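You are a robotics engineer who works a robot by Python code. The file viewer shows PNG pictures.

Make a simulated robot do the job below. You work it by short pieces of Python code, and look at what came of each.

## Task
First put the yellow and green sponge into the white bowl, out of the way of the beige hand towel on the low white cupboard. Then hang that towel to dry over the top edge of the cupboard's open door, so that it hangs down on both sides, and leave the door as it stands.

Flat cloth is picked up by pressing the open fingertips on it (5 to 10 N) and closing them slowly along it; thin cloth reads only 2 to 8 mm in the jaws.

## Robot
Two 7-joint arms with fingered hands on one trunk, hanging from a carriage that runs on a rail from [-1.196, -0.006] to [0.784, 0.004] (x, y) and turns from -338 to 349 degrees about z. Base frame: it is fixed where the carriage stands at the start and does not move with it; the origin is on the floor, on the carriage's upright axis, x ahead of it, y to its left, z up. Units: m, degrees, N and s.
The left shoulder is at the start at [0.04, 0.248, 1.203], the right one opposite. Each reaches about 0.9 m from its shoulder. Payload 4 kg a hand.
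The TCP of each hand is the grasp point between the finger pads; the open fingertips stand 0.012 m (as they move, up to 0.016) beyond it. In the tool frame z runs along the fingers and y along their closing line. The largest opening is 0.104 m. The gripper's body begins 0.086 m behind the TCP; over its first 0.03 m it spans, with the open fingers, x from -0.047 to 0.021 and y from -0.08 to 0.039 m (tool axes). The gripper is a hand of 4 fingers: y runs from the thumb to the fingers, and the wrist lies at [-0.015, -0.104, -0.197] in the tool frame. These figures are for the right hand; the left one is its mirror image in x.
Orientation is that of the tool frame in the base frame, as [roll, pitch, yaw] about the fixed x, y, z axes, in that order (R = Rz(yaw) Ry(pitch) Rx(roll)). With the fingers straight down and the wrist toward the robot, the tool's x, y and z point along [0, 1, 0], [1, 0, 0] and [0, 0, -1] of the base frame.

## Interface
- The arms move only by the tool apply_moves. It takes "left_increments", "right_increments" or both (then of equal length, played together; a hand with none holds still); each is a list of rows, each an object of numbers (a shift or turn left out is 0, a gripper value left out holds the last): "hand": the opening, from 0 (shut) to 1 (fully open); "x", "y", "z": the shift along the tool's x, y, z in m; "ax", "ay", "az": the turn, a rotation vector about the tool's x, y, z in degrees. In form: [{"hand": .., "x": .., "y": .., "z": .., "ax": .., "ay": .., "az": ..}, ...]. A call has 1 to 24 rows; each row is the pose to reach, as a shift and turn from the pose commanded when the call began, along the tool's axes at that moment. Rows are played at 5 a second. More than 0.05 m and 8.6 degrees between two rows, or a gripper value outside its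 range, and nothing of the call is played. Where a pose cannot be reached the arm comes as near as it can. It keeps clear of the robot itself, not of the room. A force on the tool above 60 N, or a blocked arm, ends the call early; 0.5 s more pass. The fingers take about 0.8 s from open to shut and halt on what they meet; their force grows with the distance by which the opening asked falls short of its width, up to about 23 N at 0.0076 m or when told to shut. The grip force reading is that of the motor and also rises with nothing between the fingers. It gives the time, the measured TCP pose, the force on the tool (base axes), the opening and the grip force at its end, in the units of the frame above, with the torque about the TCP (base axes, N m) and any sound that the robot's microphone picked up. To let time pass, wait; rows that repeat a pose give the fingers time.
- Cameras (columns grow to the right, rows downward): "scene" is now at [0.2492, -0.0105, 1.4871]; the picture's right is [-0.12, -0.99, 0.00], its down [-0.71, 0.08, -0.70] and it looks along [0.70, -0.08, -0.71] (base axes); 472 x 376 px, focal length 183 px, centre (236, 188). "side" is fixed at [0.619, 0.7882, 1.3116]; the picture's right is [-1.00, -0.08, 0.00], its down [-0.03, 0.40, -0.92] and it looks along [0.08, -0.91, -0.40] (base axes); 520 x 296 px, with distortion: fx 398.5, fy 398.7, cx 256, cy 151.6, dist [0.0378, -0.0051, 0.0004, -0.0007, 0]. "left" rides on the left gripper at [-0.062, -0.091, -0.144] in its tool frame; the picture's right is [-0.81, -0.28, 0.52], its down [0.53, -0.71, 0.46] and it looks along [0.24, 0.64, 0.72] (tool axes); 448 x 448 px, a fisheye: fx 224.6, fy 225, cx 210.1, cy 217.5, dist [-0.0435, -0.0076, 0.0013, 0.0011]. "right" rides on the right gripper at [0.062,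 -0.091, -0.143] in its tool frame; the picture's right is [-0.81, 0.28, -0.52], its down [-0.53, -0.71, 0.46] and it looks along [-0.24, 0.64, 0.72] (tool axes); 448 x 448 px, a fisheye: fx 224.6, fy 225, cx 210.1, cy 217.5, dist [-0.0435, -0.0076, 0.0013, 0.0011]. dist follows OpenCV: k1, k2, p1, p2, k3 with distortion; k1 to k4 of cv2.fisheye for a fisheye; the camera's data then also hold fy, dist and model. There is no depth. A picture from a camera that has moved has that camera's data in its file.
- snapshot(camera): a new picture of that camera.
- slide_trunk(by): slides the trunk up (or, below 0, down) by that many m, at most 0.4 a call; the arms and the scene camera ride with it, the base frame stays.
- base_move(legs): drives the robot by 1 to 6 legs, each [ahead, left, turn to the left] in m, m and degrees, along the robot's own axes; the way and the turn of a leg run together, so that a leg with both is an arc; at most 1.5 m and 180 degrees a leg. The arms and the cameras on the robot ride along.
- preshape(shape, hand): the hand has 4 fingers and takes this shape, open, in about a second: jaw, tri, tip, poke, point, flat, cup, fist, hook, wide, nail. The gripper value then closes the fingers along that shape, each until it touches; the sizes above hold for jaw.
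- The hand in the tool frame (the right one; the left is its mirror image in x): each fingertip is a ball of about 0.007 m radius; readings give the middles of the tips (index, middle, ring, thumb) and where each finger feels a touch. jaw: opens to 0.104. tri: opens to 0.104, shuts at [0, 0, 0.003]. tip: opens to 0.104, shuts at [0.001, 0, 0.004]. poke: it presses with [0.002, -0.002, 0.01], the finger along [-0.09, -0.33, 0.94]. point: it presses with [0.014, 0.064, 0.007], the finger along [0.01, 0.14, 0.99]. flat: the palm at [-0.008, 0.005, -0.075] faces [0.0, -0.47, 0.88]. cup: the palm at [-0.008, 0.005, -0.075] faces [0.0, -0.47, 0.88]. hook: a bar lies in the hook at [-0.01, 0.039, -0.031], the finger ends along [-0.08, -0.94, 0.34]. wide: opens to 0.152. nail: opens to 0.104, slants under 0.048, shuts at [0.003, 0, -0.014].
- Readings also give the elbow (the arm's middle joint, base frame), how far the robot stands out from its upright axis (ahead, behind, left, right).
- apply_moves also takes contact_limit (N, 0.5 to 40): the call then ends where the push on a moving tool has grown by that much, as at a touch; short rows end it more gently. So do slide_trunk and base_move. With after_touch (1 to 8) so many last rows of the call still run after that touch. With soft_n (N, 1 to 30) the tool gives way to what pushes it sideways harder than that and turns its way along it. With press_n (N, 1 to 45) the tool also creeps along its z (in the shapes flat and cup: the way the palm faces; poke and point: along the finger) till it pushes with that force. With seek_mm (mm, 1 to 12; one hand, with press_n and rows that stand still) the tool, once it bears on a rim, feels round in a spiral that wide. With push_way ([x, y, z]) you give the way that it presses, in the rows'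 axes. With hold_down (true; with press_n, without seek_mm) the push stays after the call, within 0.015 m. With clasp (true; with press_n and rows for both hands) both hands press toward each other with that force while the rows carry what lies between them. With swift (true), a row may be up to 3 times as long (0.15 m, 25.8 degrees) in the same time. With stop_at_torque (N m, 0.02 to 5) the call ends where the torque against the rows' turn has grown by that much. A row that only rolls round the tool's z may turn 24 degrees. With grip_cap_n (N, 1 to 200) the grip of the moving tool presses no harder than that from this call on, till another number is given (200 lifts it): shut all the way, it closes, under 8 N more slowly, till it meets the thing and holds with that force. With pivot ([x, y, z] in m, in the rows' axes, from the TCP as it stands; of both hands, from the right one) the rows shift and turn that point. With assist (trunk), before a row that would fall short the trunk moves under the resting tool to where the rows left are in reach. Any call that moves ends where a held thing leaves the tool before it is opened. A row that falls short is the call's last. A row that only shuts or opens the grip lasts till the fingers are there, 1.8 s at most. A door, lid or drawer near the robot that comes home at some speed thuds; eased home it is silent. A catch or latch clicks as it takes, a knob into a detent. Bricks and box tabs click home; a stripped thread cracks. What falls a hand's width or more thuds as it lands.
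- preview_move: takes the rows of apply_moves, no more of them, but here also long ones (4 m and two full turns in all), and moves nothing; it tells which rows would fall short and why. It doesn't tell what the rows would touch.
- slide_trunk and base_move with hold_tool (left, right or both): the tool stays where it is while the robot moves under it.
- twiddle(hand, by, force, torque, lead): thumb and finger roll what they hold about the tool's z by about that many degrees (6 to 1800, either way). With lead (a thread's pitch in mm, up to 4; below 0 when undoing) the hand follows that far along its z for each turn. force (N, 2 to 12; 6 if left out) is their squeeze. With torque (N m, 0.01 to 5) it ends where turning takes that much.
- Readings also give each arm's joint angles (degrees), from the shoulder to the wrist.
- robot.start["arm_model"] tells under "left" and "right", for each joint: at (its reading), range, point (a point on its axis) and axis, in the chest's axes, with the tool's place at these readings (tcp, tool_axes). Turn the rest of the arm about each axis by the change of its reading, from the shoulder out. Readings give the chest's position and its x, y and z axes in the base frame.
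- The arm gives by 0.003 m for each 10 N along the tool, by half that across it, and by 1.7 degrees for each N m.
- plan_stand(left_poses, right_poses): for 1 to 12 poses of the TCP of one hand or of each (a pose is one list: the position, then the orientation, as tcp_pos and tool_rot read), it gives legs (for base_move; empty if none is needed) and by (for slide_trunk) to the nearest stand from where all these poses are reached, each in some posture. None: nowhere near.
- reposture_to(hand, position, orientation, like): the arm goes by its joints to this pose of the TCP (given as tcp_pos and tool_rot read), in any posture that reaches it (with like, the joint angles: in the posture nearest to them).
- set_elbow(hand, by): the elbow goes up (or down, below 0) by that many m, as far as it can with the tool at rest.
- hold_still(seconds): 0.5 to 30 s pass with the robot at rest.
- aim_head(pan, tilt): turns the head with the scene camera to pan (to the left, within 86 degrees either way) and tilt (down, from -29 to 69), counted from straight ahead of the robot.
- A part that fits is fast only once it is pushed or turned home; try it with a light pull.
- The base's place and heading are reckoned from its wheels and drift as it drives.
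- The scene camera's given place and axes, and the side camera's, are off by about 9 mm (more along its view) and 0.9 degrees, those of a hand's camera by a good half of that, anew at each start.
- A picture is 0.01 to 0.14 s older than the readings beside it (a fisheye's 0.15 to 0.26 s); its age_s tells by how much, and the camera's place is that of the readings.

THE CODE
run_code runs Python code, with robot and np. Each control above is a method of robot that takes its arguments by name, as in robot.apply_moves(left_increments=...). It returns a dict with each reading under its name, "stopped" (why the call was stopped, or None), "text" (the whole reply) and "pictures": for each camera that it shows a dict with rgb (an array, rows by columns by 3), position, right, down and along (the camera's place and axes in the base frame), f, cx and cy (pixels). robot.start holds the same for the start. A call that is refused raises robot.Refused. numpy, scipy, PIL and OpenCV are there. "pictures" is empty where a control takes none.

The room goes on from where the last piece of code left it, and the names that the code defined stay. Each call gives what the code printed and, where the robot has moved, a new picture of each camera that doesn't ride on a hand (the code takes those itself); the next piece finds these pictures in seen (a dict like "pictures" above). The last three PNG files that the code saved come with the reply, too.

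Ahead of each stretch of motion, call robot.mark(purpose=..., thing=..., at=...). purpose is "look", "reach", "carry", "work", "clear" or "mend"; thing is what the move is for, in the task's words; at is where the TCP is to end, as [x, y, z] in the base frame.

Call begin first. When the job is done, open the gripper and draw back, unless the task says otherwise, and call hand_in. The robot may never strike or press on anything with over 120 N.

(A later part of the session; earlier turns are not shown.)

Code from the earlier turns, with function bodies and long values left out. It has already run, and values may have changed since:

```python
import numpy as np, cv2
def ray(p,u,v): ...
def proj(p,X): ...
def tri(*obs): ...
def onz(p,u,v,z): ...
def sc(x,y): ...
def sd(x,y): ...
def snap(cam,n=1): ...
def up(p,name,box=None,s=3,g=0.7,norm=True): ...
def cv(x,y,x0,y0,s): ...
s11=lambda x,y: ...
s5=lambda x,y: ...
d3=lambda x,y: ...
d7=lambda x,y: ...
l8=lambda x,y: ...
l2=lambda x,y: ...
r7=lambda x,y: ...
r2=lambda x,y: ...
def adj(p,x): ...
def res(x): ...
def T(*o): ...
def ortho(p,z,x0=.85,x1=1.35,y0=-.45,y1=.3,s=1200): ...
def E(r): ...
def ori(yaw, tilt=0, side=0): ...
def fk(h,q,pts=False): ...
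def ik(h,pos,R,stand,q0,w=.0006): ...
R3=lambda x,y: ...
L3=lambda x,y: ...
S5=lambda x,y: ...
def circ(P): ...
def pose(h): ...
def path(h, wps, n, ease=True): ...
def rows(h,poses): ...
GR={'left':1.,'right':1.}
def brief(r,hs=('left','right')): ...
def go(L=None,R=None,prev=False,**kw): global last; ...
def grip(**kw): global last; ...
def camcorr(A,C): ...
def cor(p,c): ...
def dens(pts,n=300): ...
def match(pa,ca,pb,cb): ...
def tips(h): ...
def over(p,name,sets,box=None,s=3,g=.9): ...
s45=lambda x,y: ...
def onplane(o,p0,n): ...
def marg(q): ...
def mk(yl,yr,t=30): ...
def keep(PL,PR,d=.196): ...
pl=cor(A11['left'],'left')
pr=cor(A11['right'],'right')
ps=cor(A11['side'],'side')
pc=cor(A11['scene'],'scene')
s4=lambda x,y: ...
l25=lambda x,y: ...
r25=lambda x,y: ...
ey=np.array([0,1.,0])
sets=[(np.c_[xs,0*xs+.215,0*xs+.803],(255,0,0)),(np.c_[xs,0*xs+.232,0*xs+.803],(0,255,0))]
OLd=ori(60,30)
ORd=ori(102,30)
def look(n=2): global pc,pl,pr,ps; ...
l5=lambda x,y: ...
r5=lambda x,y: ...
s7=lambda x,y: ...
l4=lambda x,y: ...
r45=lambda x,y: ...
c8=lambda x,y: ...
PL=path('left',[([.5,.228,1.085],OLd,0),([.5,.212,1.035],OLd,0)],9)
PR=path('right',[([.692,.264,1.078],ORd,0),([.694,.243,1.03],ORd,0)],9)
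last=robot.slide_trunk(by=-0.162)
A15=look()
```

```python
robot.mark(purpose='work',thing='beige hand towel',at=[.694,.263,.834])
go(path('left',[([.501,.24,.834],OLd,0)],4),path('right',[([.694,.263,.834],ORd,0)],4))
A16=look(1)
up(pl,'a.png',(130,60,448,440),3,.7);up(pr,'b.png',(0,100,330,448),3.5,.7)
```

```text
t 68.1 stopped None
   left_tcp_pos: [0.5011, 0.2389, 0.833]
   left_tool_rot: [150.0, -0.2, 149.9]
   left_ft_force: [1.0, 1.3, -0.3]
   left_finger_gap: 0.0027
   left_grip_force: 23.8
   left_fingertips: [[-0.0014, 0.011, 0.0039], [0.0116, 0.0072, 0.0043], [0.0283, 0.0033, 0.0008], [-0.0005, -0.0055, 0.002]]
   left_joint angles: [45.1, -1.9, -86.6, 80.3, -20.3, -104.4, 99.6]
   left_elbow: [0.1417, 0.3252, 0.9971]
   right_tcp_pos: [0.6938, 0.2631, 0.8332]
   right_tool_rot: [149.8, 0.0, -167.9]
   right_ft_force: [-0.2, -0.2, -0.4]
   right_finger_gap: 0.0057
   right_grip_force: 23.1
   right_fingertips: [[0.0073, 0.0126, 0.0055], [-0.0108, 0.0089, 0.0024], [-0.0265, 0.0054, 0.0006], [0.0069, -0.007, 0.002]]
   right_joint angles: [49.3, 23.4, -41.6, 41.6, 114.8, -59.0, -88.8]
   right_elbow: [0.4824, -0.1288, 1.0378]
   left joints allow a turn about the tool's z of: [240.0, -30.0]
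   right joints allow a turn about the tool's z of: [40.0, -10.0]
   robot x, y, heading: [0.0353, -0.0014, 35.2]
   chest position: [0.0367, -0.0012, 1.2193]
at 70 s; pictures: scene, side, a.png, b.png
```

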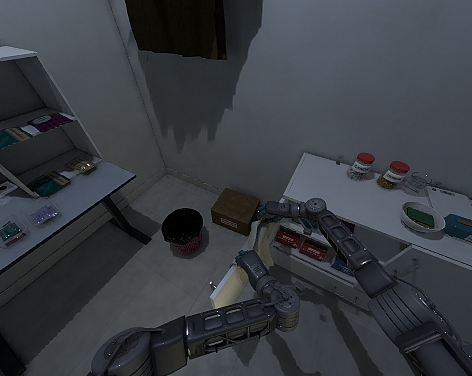

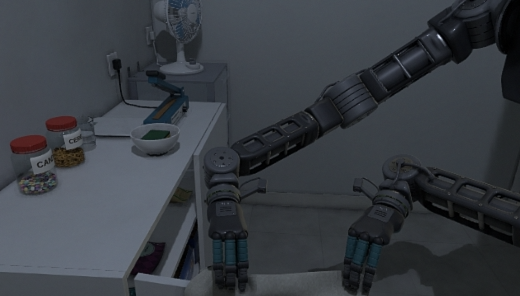

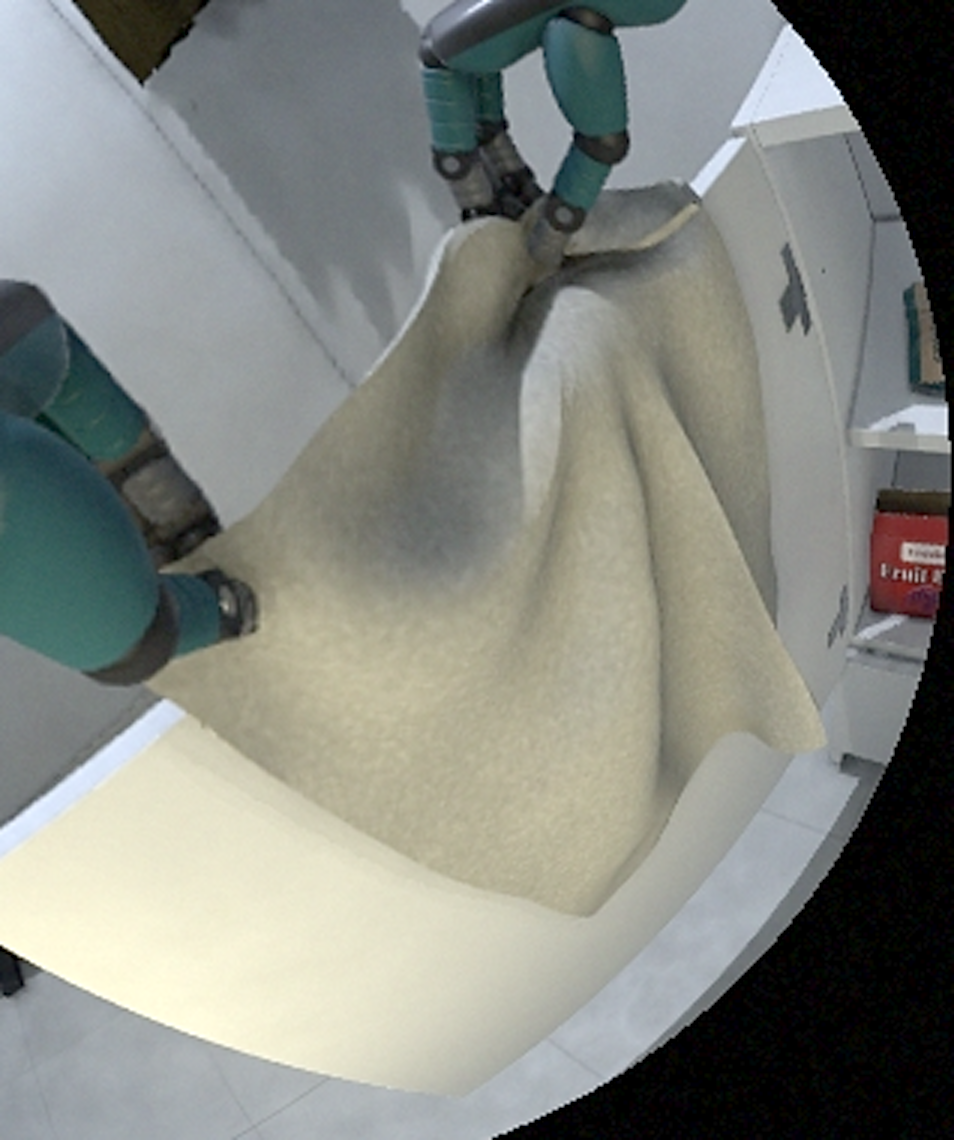

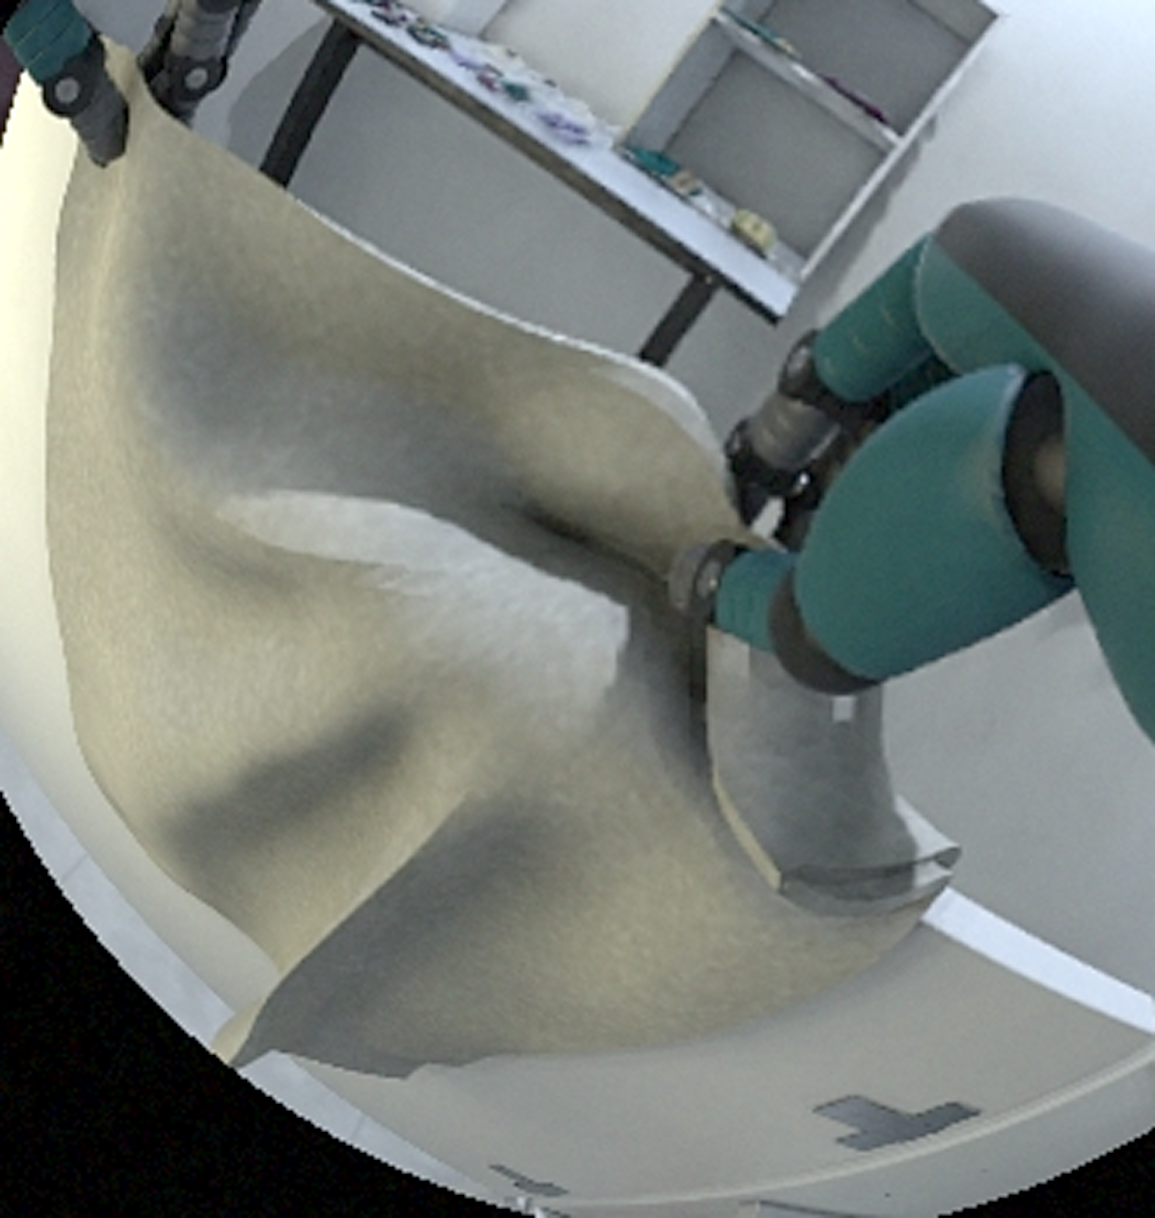

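```python
A16=look(3)
def doorline(ang,y0=.2235):
    s=np.linspace(0,.546,20);a=np.radians(ang)
    return np.c_[.889-s*np.cos(a),y0+s*np.sin(a),0*s+.803]
sets2=[(doorline(0),(255,0,0)),(doorline(5),(0,255,0)),(doorline(10),(0,0,255))]
over(pl,'a.png',sets2,(60,230,300,448),5,.7)
up(pc,'b.png',(195,225,295,335),10,.7)
up(cor(A15['scene'],'scene'),'c.png',(195,225,295,335),10,.7)
```

```text
at 70 s; pictures: a.png, b.png, c.png
```

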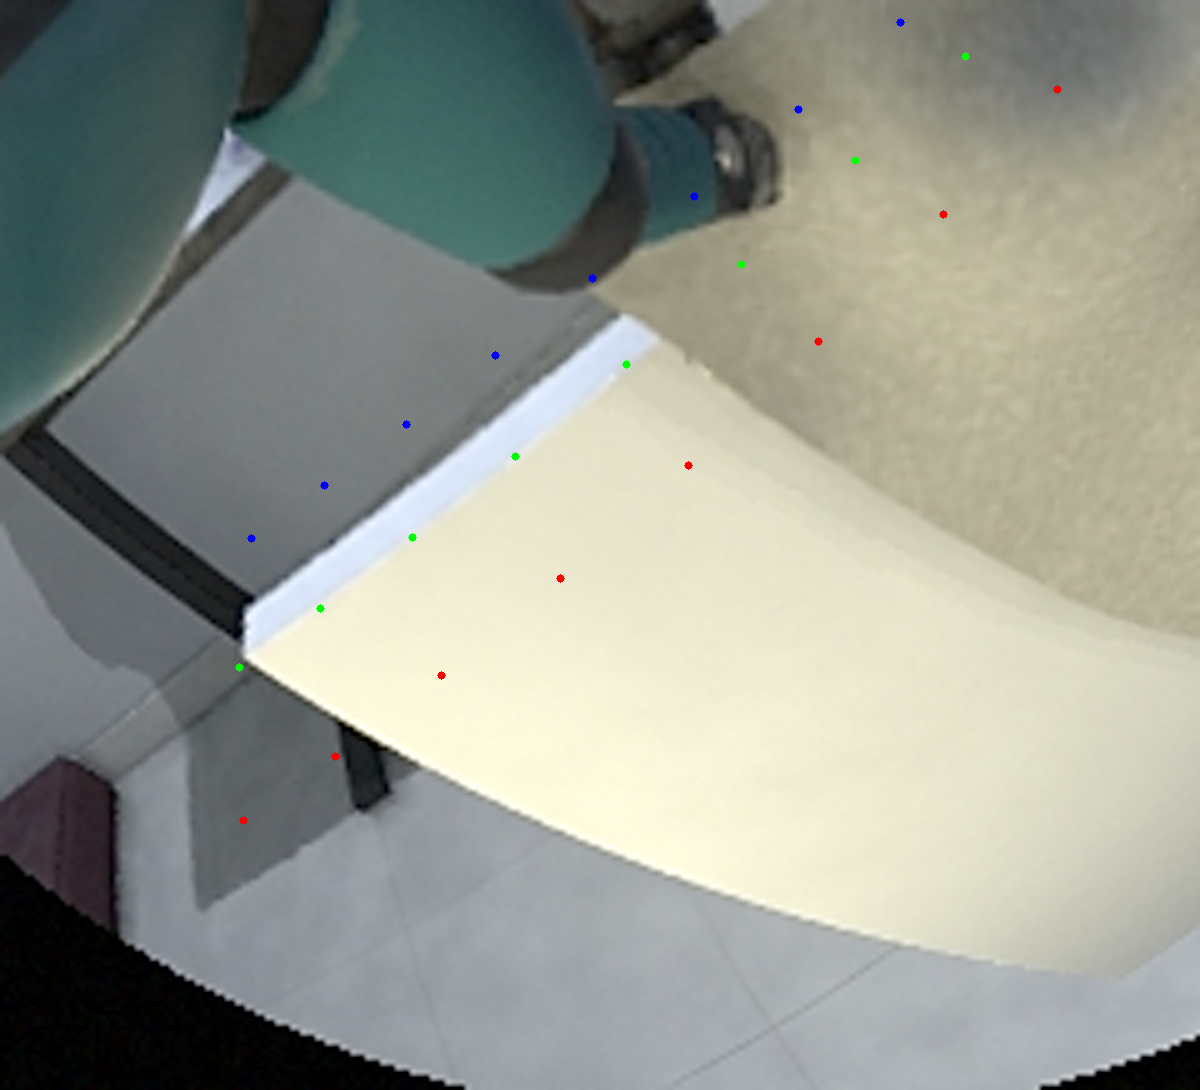

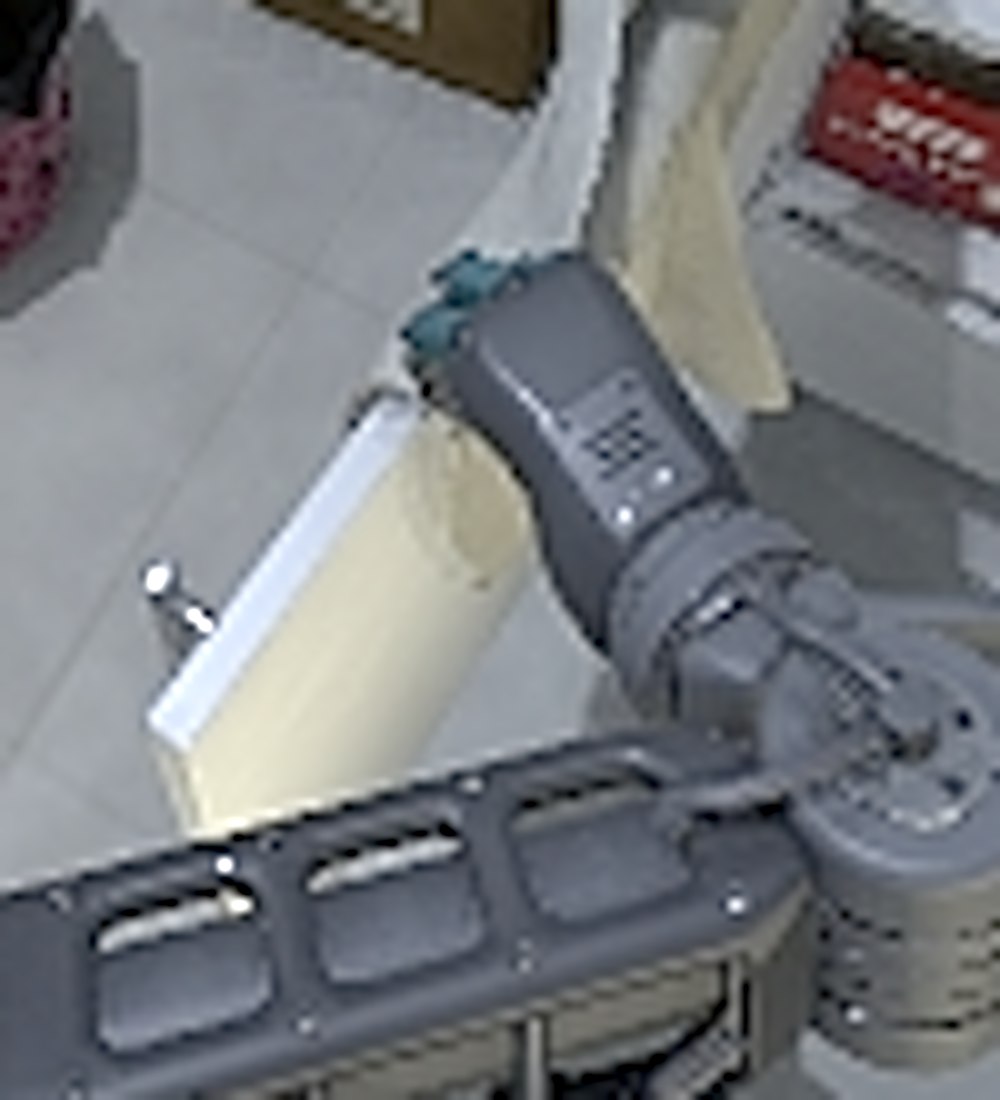

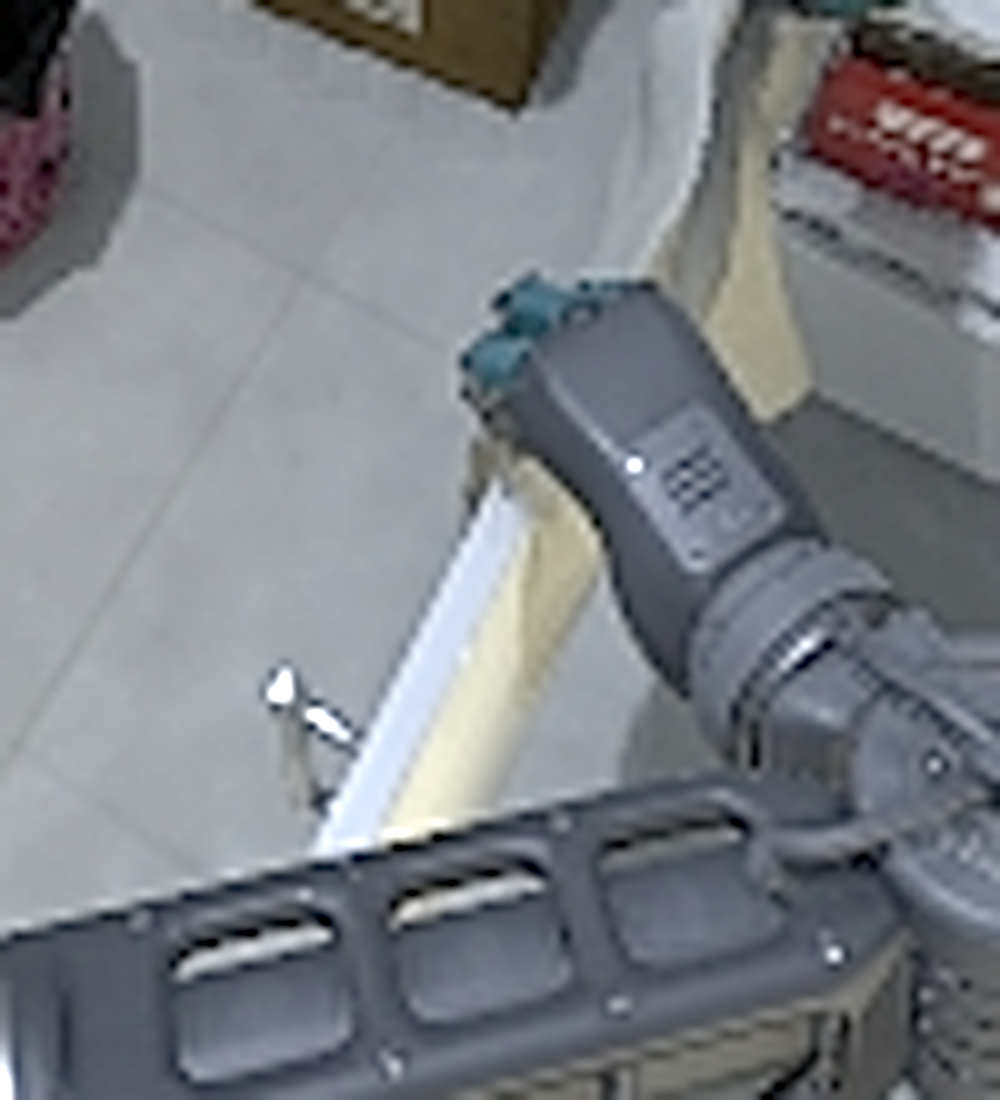

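```python
def knob(p,guess):
    g=p['rgb'].astype(float).min(2);u0,v0=guess
    sub=cv2.GaussianBlur(g,(0,0),.7)
    return sub
def knobxy(p,box=(200,270,228,300)):
    g=p['rgb'].astype(float).min(2)[box[1]:box[3],box[0]:box[2]]
    return g
k0=onz(cor(A15['scene'],'scene'),*cv(281,688,195,225,10),.745);k1=onz(pc,*cv(158,578,195,225,10),.745)
H=np.array([.895,.228])
ang=lambda k:np.degrees(np.arctan2(k[1]-H[1],H[0]-k[0]))
print(k0,k1,ang(k1)-ang(k0))
robot.mark(purpose='mend',thing="cupboard's open door",at=[.695,.228,.834])
go(path('left',[([.501,.208,.834],OLd,0)],13),path('right',[([.695,.228,.834],ORd,0)],13))
A17=look(2)
up(pc,'b.png',(195,225,295,335),10,.7);up(pl,'a.png',(130,60,448,440),3,.7)
```

```text
[0.3892 0.2709 0.745 ] [0.3982 0.3319 0.745 ] 6.9644912075854215
t 73.0 stopped None
   left_tcp_pos: [0.4995, 0.2093, 0.8353]
   left_tool_rot: [149.7, 0.5, 149.8]
   left_ft_force: [-0.1, 0.3, -0.2]
   left_finger_gap: 0.0027
   left_grip_force: 21.8
   left_fingertips: [[-0.0014, 0.011, 0.0039], [0.0116, 0.0072, 0.0043], [0.0283, 0.0033, 0.0008], [-0.0005, -0.0055, 0.002]]
   left_joint angles: [43.9, -5.7, -87.3, 78.5, -21.9, -106.2, 100.2]
   left_elbow: [0.1463, 0.3028, 0.9894]
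   right_tcp_pos: [0.6945, 0.2286, 0.8343]
   right_tool_rot: [149.8, 0.0, -168.0]
   right_ft_force: [0.1, 0.9, -0.5]
   right_finger_gap: 0.0057
   right_grip_force: 22.7
   right_fingertips: [[0.0073, 0.0126, 0.0055], [-0.0108, 0.0089, 0.0024], [-0.0265, 0.0054, 0.0006], [0.0069, -0.007, 0.002]]
   right_joint angles: [45.2, 28.8, -39.9, 49.1, 115.2, -59.5, -87.1]
   right_elbow: [0.4787, -0.1631, 1.0286]
   left joints allow a turn about the tool's z of: [230.0, -30.0]
   right joints allow a turn about the tool's z of: [40.0, -20.0]
   robot x, y, heading: [0.0353, -0.0014, 35.2]
   chest position: [0.0367, -0.0011, 1.2193]
at 74 s; pictures: scene, side, b.png, a.png
```

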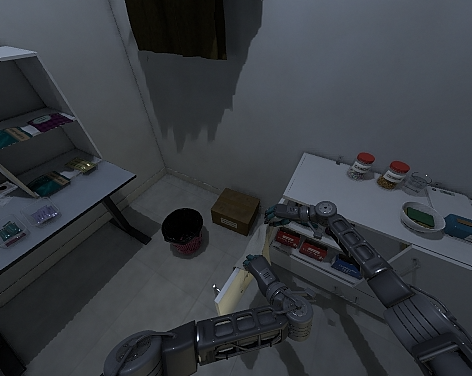

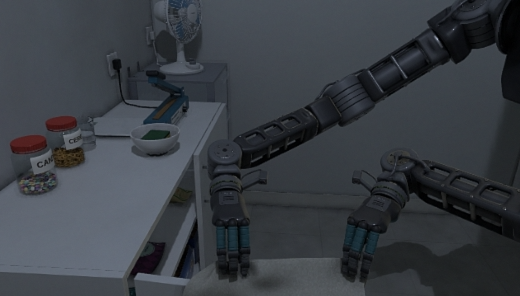

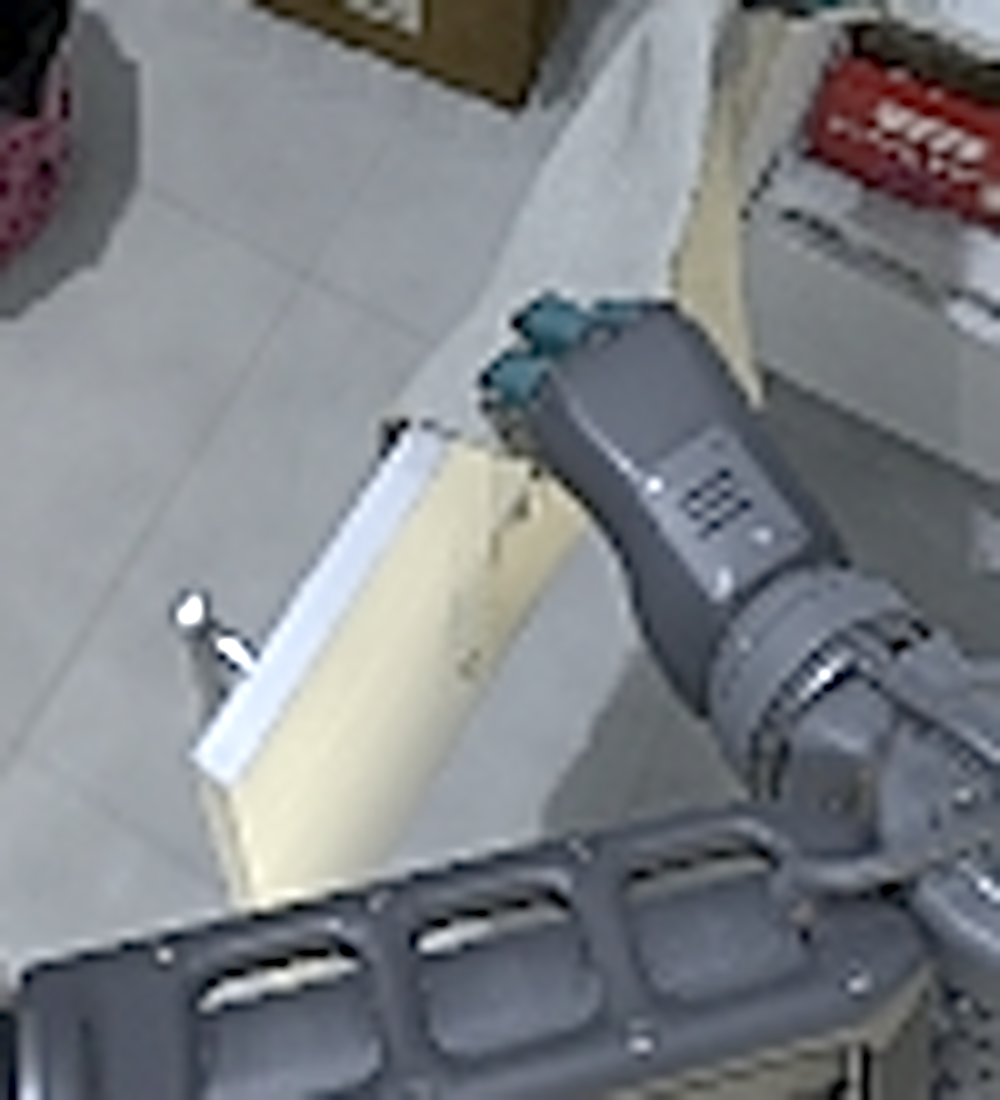

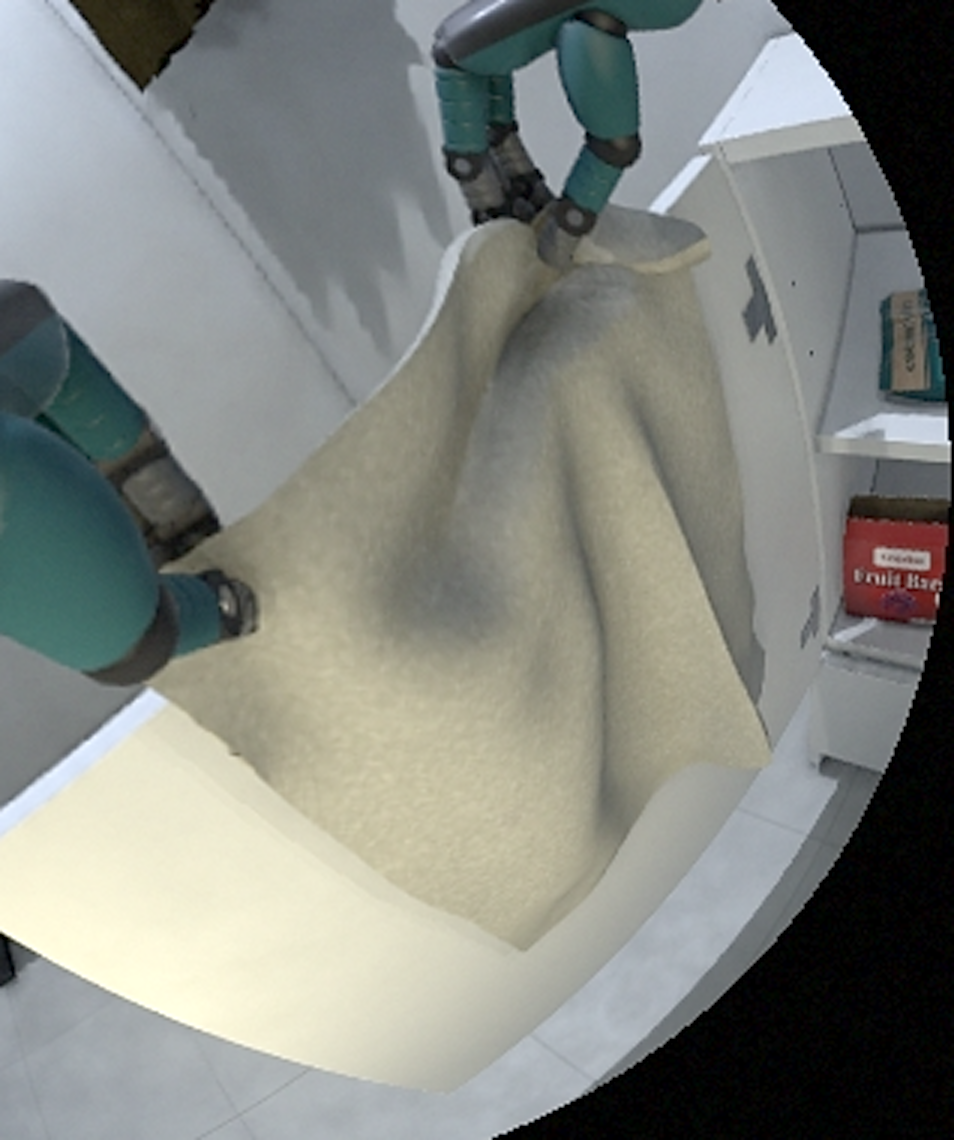

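```python
k2=onz(pc,*cv(190,610,195,225,10),.745);print(ang(k2)-ang(k0))
robot.mark(purpose='clear',thing='beige hand towel',at=[.66,.12,.98])
L=[([.5,.216,.836],OLd,0),([.5,.226,.837],OLd,0),([.5,.235,.838],OLd,0),([.5,.24,.839],OLd,0),([.5,.24,.84],OLd,.12),([.5,.24,.842],OLd,.28),([.5,.24,.847],OLd,.45),([.498,.239,.858],OLd,.55)]
Rr=[([.6945,.229,.834],ORd,0)]*4+[([.6945,.229,.836],ORd,.12),([.6945,.229,.84],ORd,.28),([.6945,.229,.847],ORd,.45),([.6945,.227,.86],ORd,.55)]
sv=last;sg=dict(GR)
last=dict(sv);last['left_tcp_pos']=L[-1][0];last['right_tcp_pos']=Rr[-1][0];GR={'left':.55,'right':.55}
L+=path('left',[([.485,.24,.885],ori(60,26),.65),([.41,.262,.86],ori(60,10),.8)],10)
Rr+=path('right',[([.692,.215,.91],ori(98,30),.7),([.66,.10,.99],ori(75,25),.9)],10)
last=sv;GR=sg
go(L,Rr,prev=True)
```

```text
5.020704408058576
every row is in reach
left fingertips at the last pose, as now bent (base frame): [[0.418, 0.271, 0.858], [0.406, 0.274, 0.857], [0.388, 0.278, 0.859], [0.409, 0.256, 0.857]]
right fingertips at the last pose, as now bent (base frame): [[0.657, 0.114, 0.991], [0.673, 0.105, 0.991], [0.688, 0.097, 0.992], [0.652, 0.096, 0.986]]
at 74 s; pictures: scene, side
```

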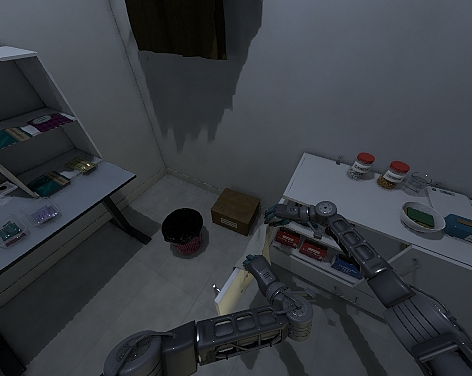

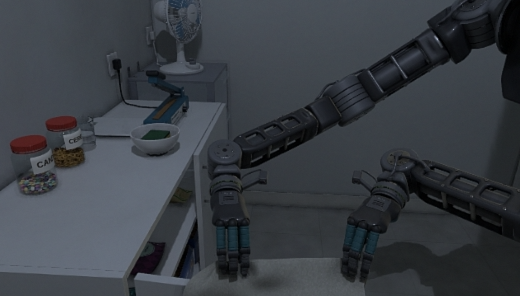

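```python
go(L[:8],Rr[:8])
A18=look(1)
up(pc,'c.png',(195,185,305,335),8,.7);up(pl,'a.png',(130,60,448,440),3,.7);up(pr,'b.png',(0,100,330,448),3.5,.7)
```

```text
t 76.5 stopped None
   left_tcp_pos: [0.4993, 0.2379, 0.8573]
   left_tool_rot: [149.9, -0.3, 150.4]
   left_ft_force: [0.4, 0.3, 0.8]
   left_finger_gap: 0.057
   left_grip_force: 0.0
   left_fingertips: [[-0.006, 0.0355, 0.0046], [0.0115, 0.0359, 0.0039], [0.0285, 0.0366, 0.0001], [-0.0006, -0.0369, 0.0034]]
   left_joint angles: [46.5, -1.7, -85.6, 83.6, -19.7, -107.3, 97.5]
   left_elbow: [0.142, 0.3277, 0.9973]
   right_tcp_pos: [0.6935, 0.2274, 0.8599]
   right_tool_rot: [149.8, 0.0, -167.9]
   right_ft_force: [-0.3, 0.7, 0.0]
   right_finger_gap: 0.0553
   right_grip_force: 0.0
   right_fingertips: [[0.0064, 0.0347, 0.003], [-0.0113, 0.0355, 0.0039], [-0.0266, 0.0363, -0.0005], [0.0007, -0.036, 0.0024]]
   right_joint angles: [45.2, 31.4, -39.8, 54.6, 114.2, -59.1, -82.4]
   right_elbow: [0.481, -0.1796, 1.034]
   left joints allow a turn about the tool's z of: [260.0, -30.0]
   right joints allow a turn about the tool's z of: [40.0, -30.0]
   robot x, y, heading: [0.0353, -0.0014, 35.2]
   chest position: [0.0375, -0.0007, 1.2187]
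at 77 s; pictures: scene, side, c.png, a.png, b.png
```

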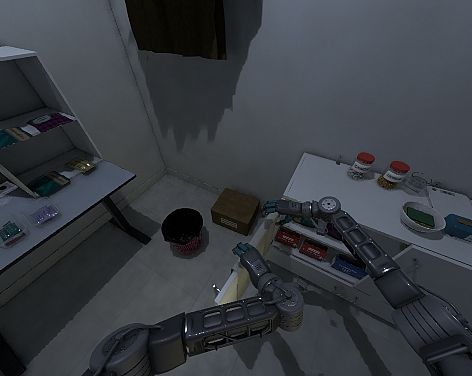

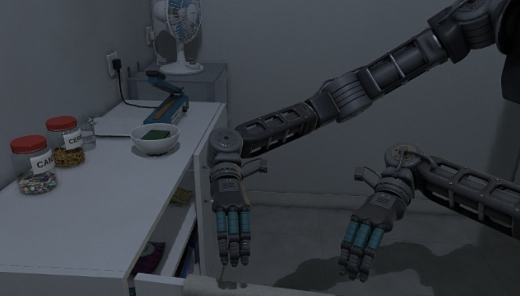

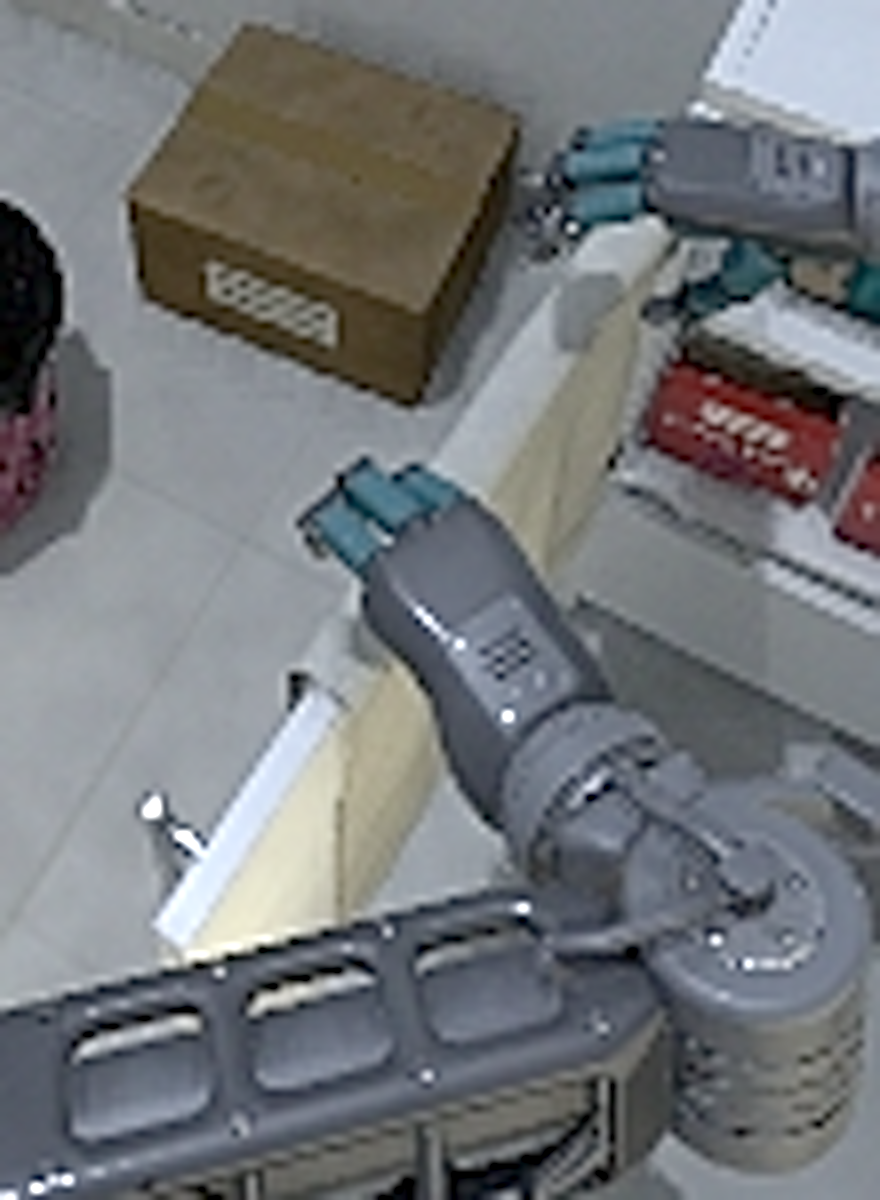

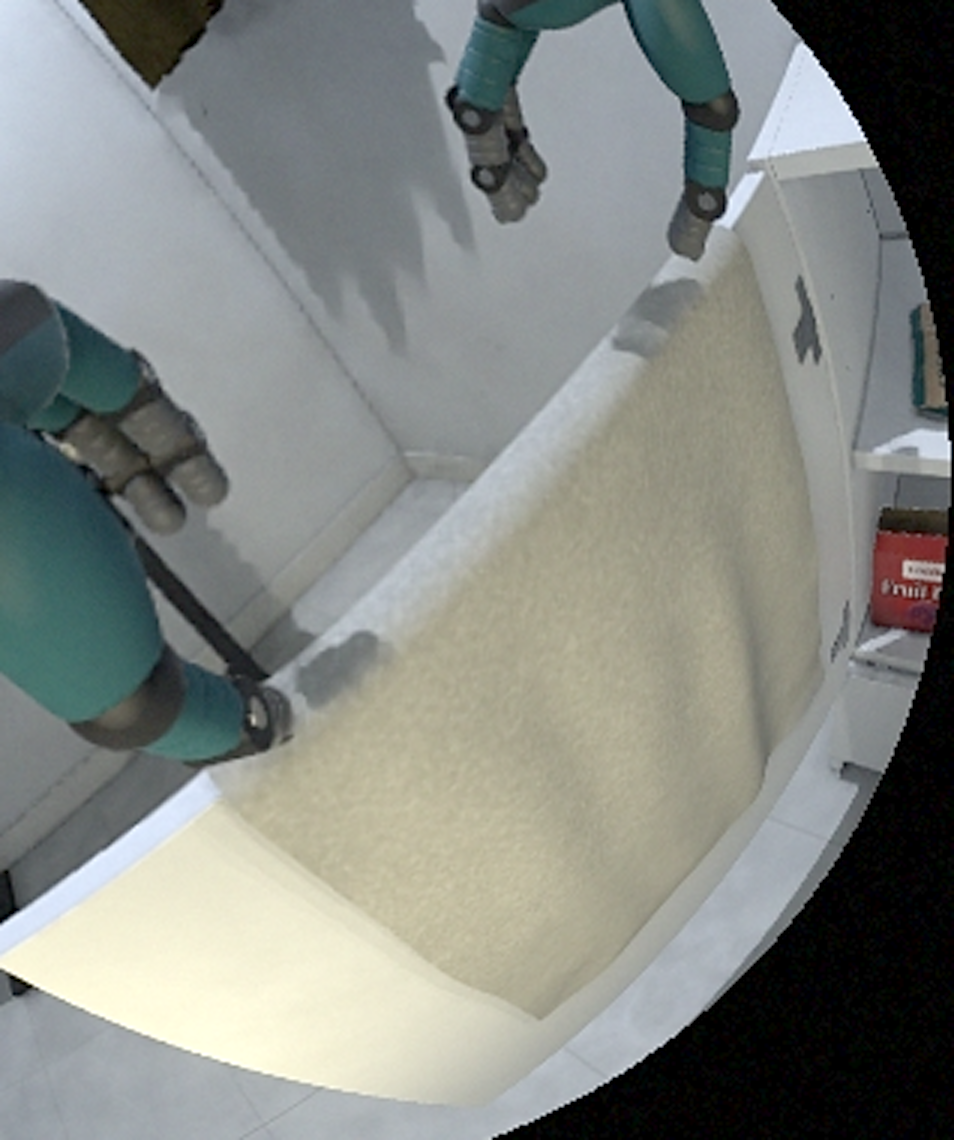

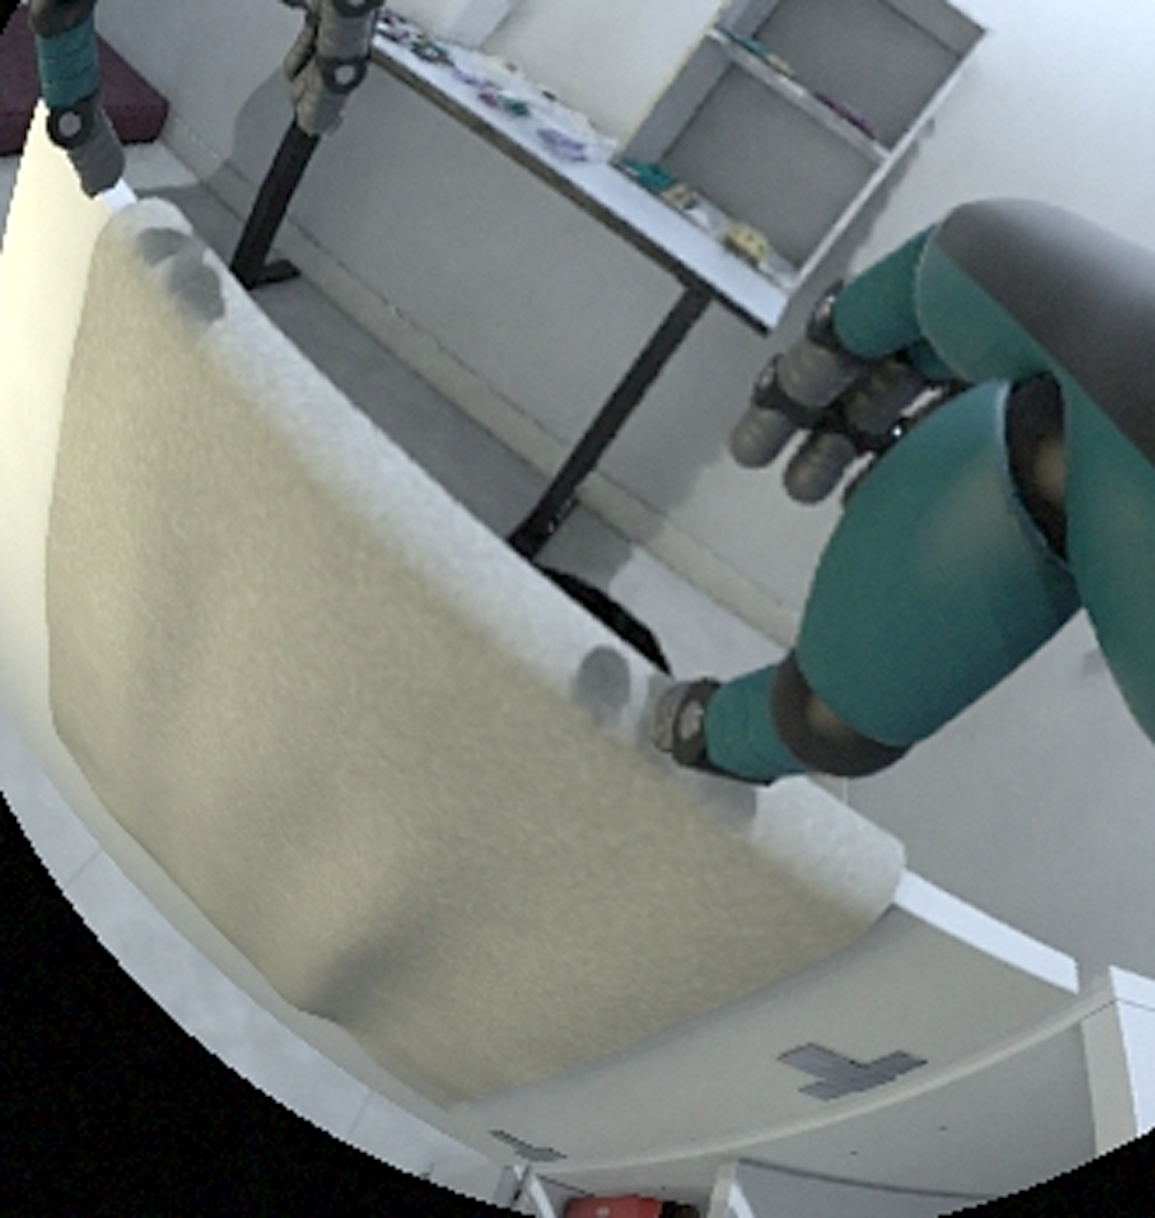

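```python
robot.mark(purpose='mend',thing="cupboard's open door",at=[.40,.262,.788])
OLp=ori(60,10)
L=path('left',[([.465,.247,.875],ori(60,22),.7),([.405,.261,.845],OLp,.8),([.40,.262,.788],OLp,.8)],11)
Rr=path('right',[([.692,.212,.905],ori(98,30),.7),([.66,.10,.99],ori(75,25),.9)],11)
go(L,Rr)
A19=look(2)
over(pl,'a.png',[(doorline(0,.221),(255,0,0)),(doorline(5,.221),(0,255,0)),(tips('left'),(0,0,255))],(100,150,400,448),4,.7)
up(pc,'c.png',(185,225,285,335),10,.7);up(pr,'b.png',None,2.5,.7)
```

```text
t 80.0 stopped None
   left_tcp_pos: [0.4012, 0.2619, 0.7877]
   left_tool_rot: [170.2, 0.0, 149.6]
   left_ft_force: [0.1, -0.2, -0.2]
   left_finger_gap: 0.0843
   left_grip_force: 0.0
   left_fingertips: [[-0.006, 0.0486, 0.0044], [0.0115, 0.0478, 0.0032], [0.0283, 0.049, 0.0001], [-0.0003, -0.05, 0.0033]]
   left_joint angles: [36.0, 15.3, -78.7, 102.1, -8.3, -102.9, 96.5]
   left_elbow: [0.0569, 0.382, 0.9616]
   right_tcp_pos: [0.662, 0.1004, 0.9901]
   right_tool_rot: [155.4, 0.0, 164.8]
   right_ft_force: [1.0, 0.0, -0.3]
   right_finger_gap: 0.0922
   right_grip_force: 0.0
   right_fingertips: [[0.0055, 0.0542, 0.0041], [-0.0115, 0.0538, 0.004], [-0.0285, 0.0543, 0.0008], [-0.0005, -0.0549, 0.0022]]
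   right_joint angles: [35.9, 73.7, -43.2, 109.8, 92.9, -28.5, -19.8]
   right_elbow: [0.4573, -0.3847, 1.1442]
   left joints allow a turn about the tool's z of: [280.0, -40.0]
   right joints allow a turn about the tool's z of: [0.0, -170.0]
   robot x, y, heading: [0.0353, -0.0014, 35.2]
   chest position: [0.0378, 0.001, 1.22]
at 80 s; pictures: scene, side, a.png, c.png, b.png
```

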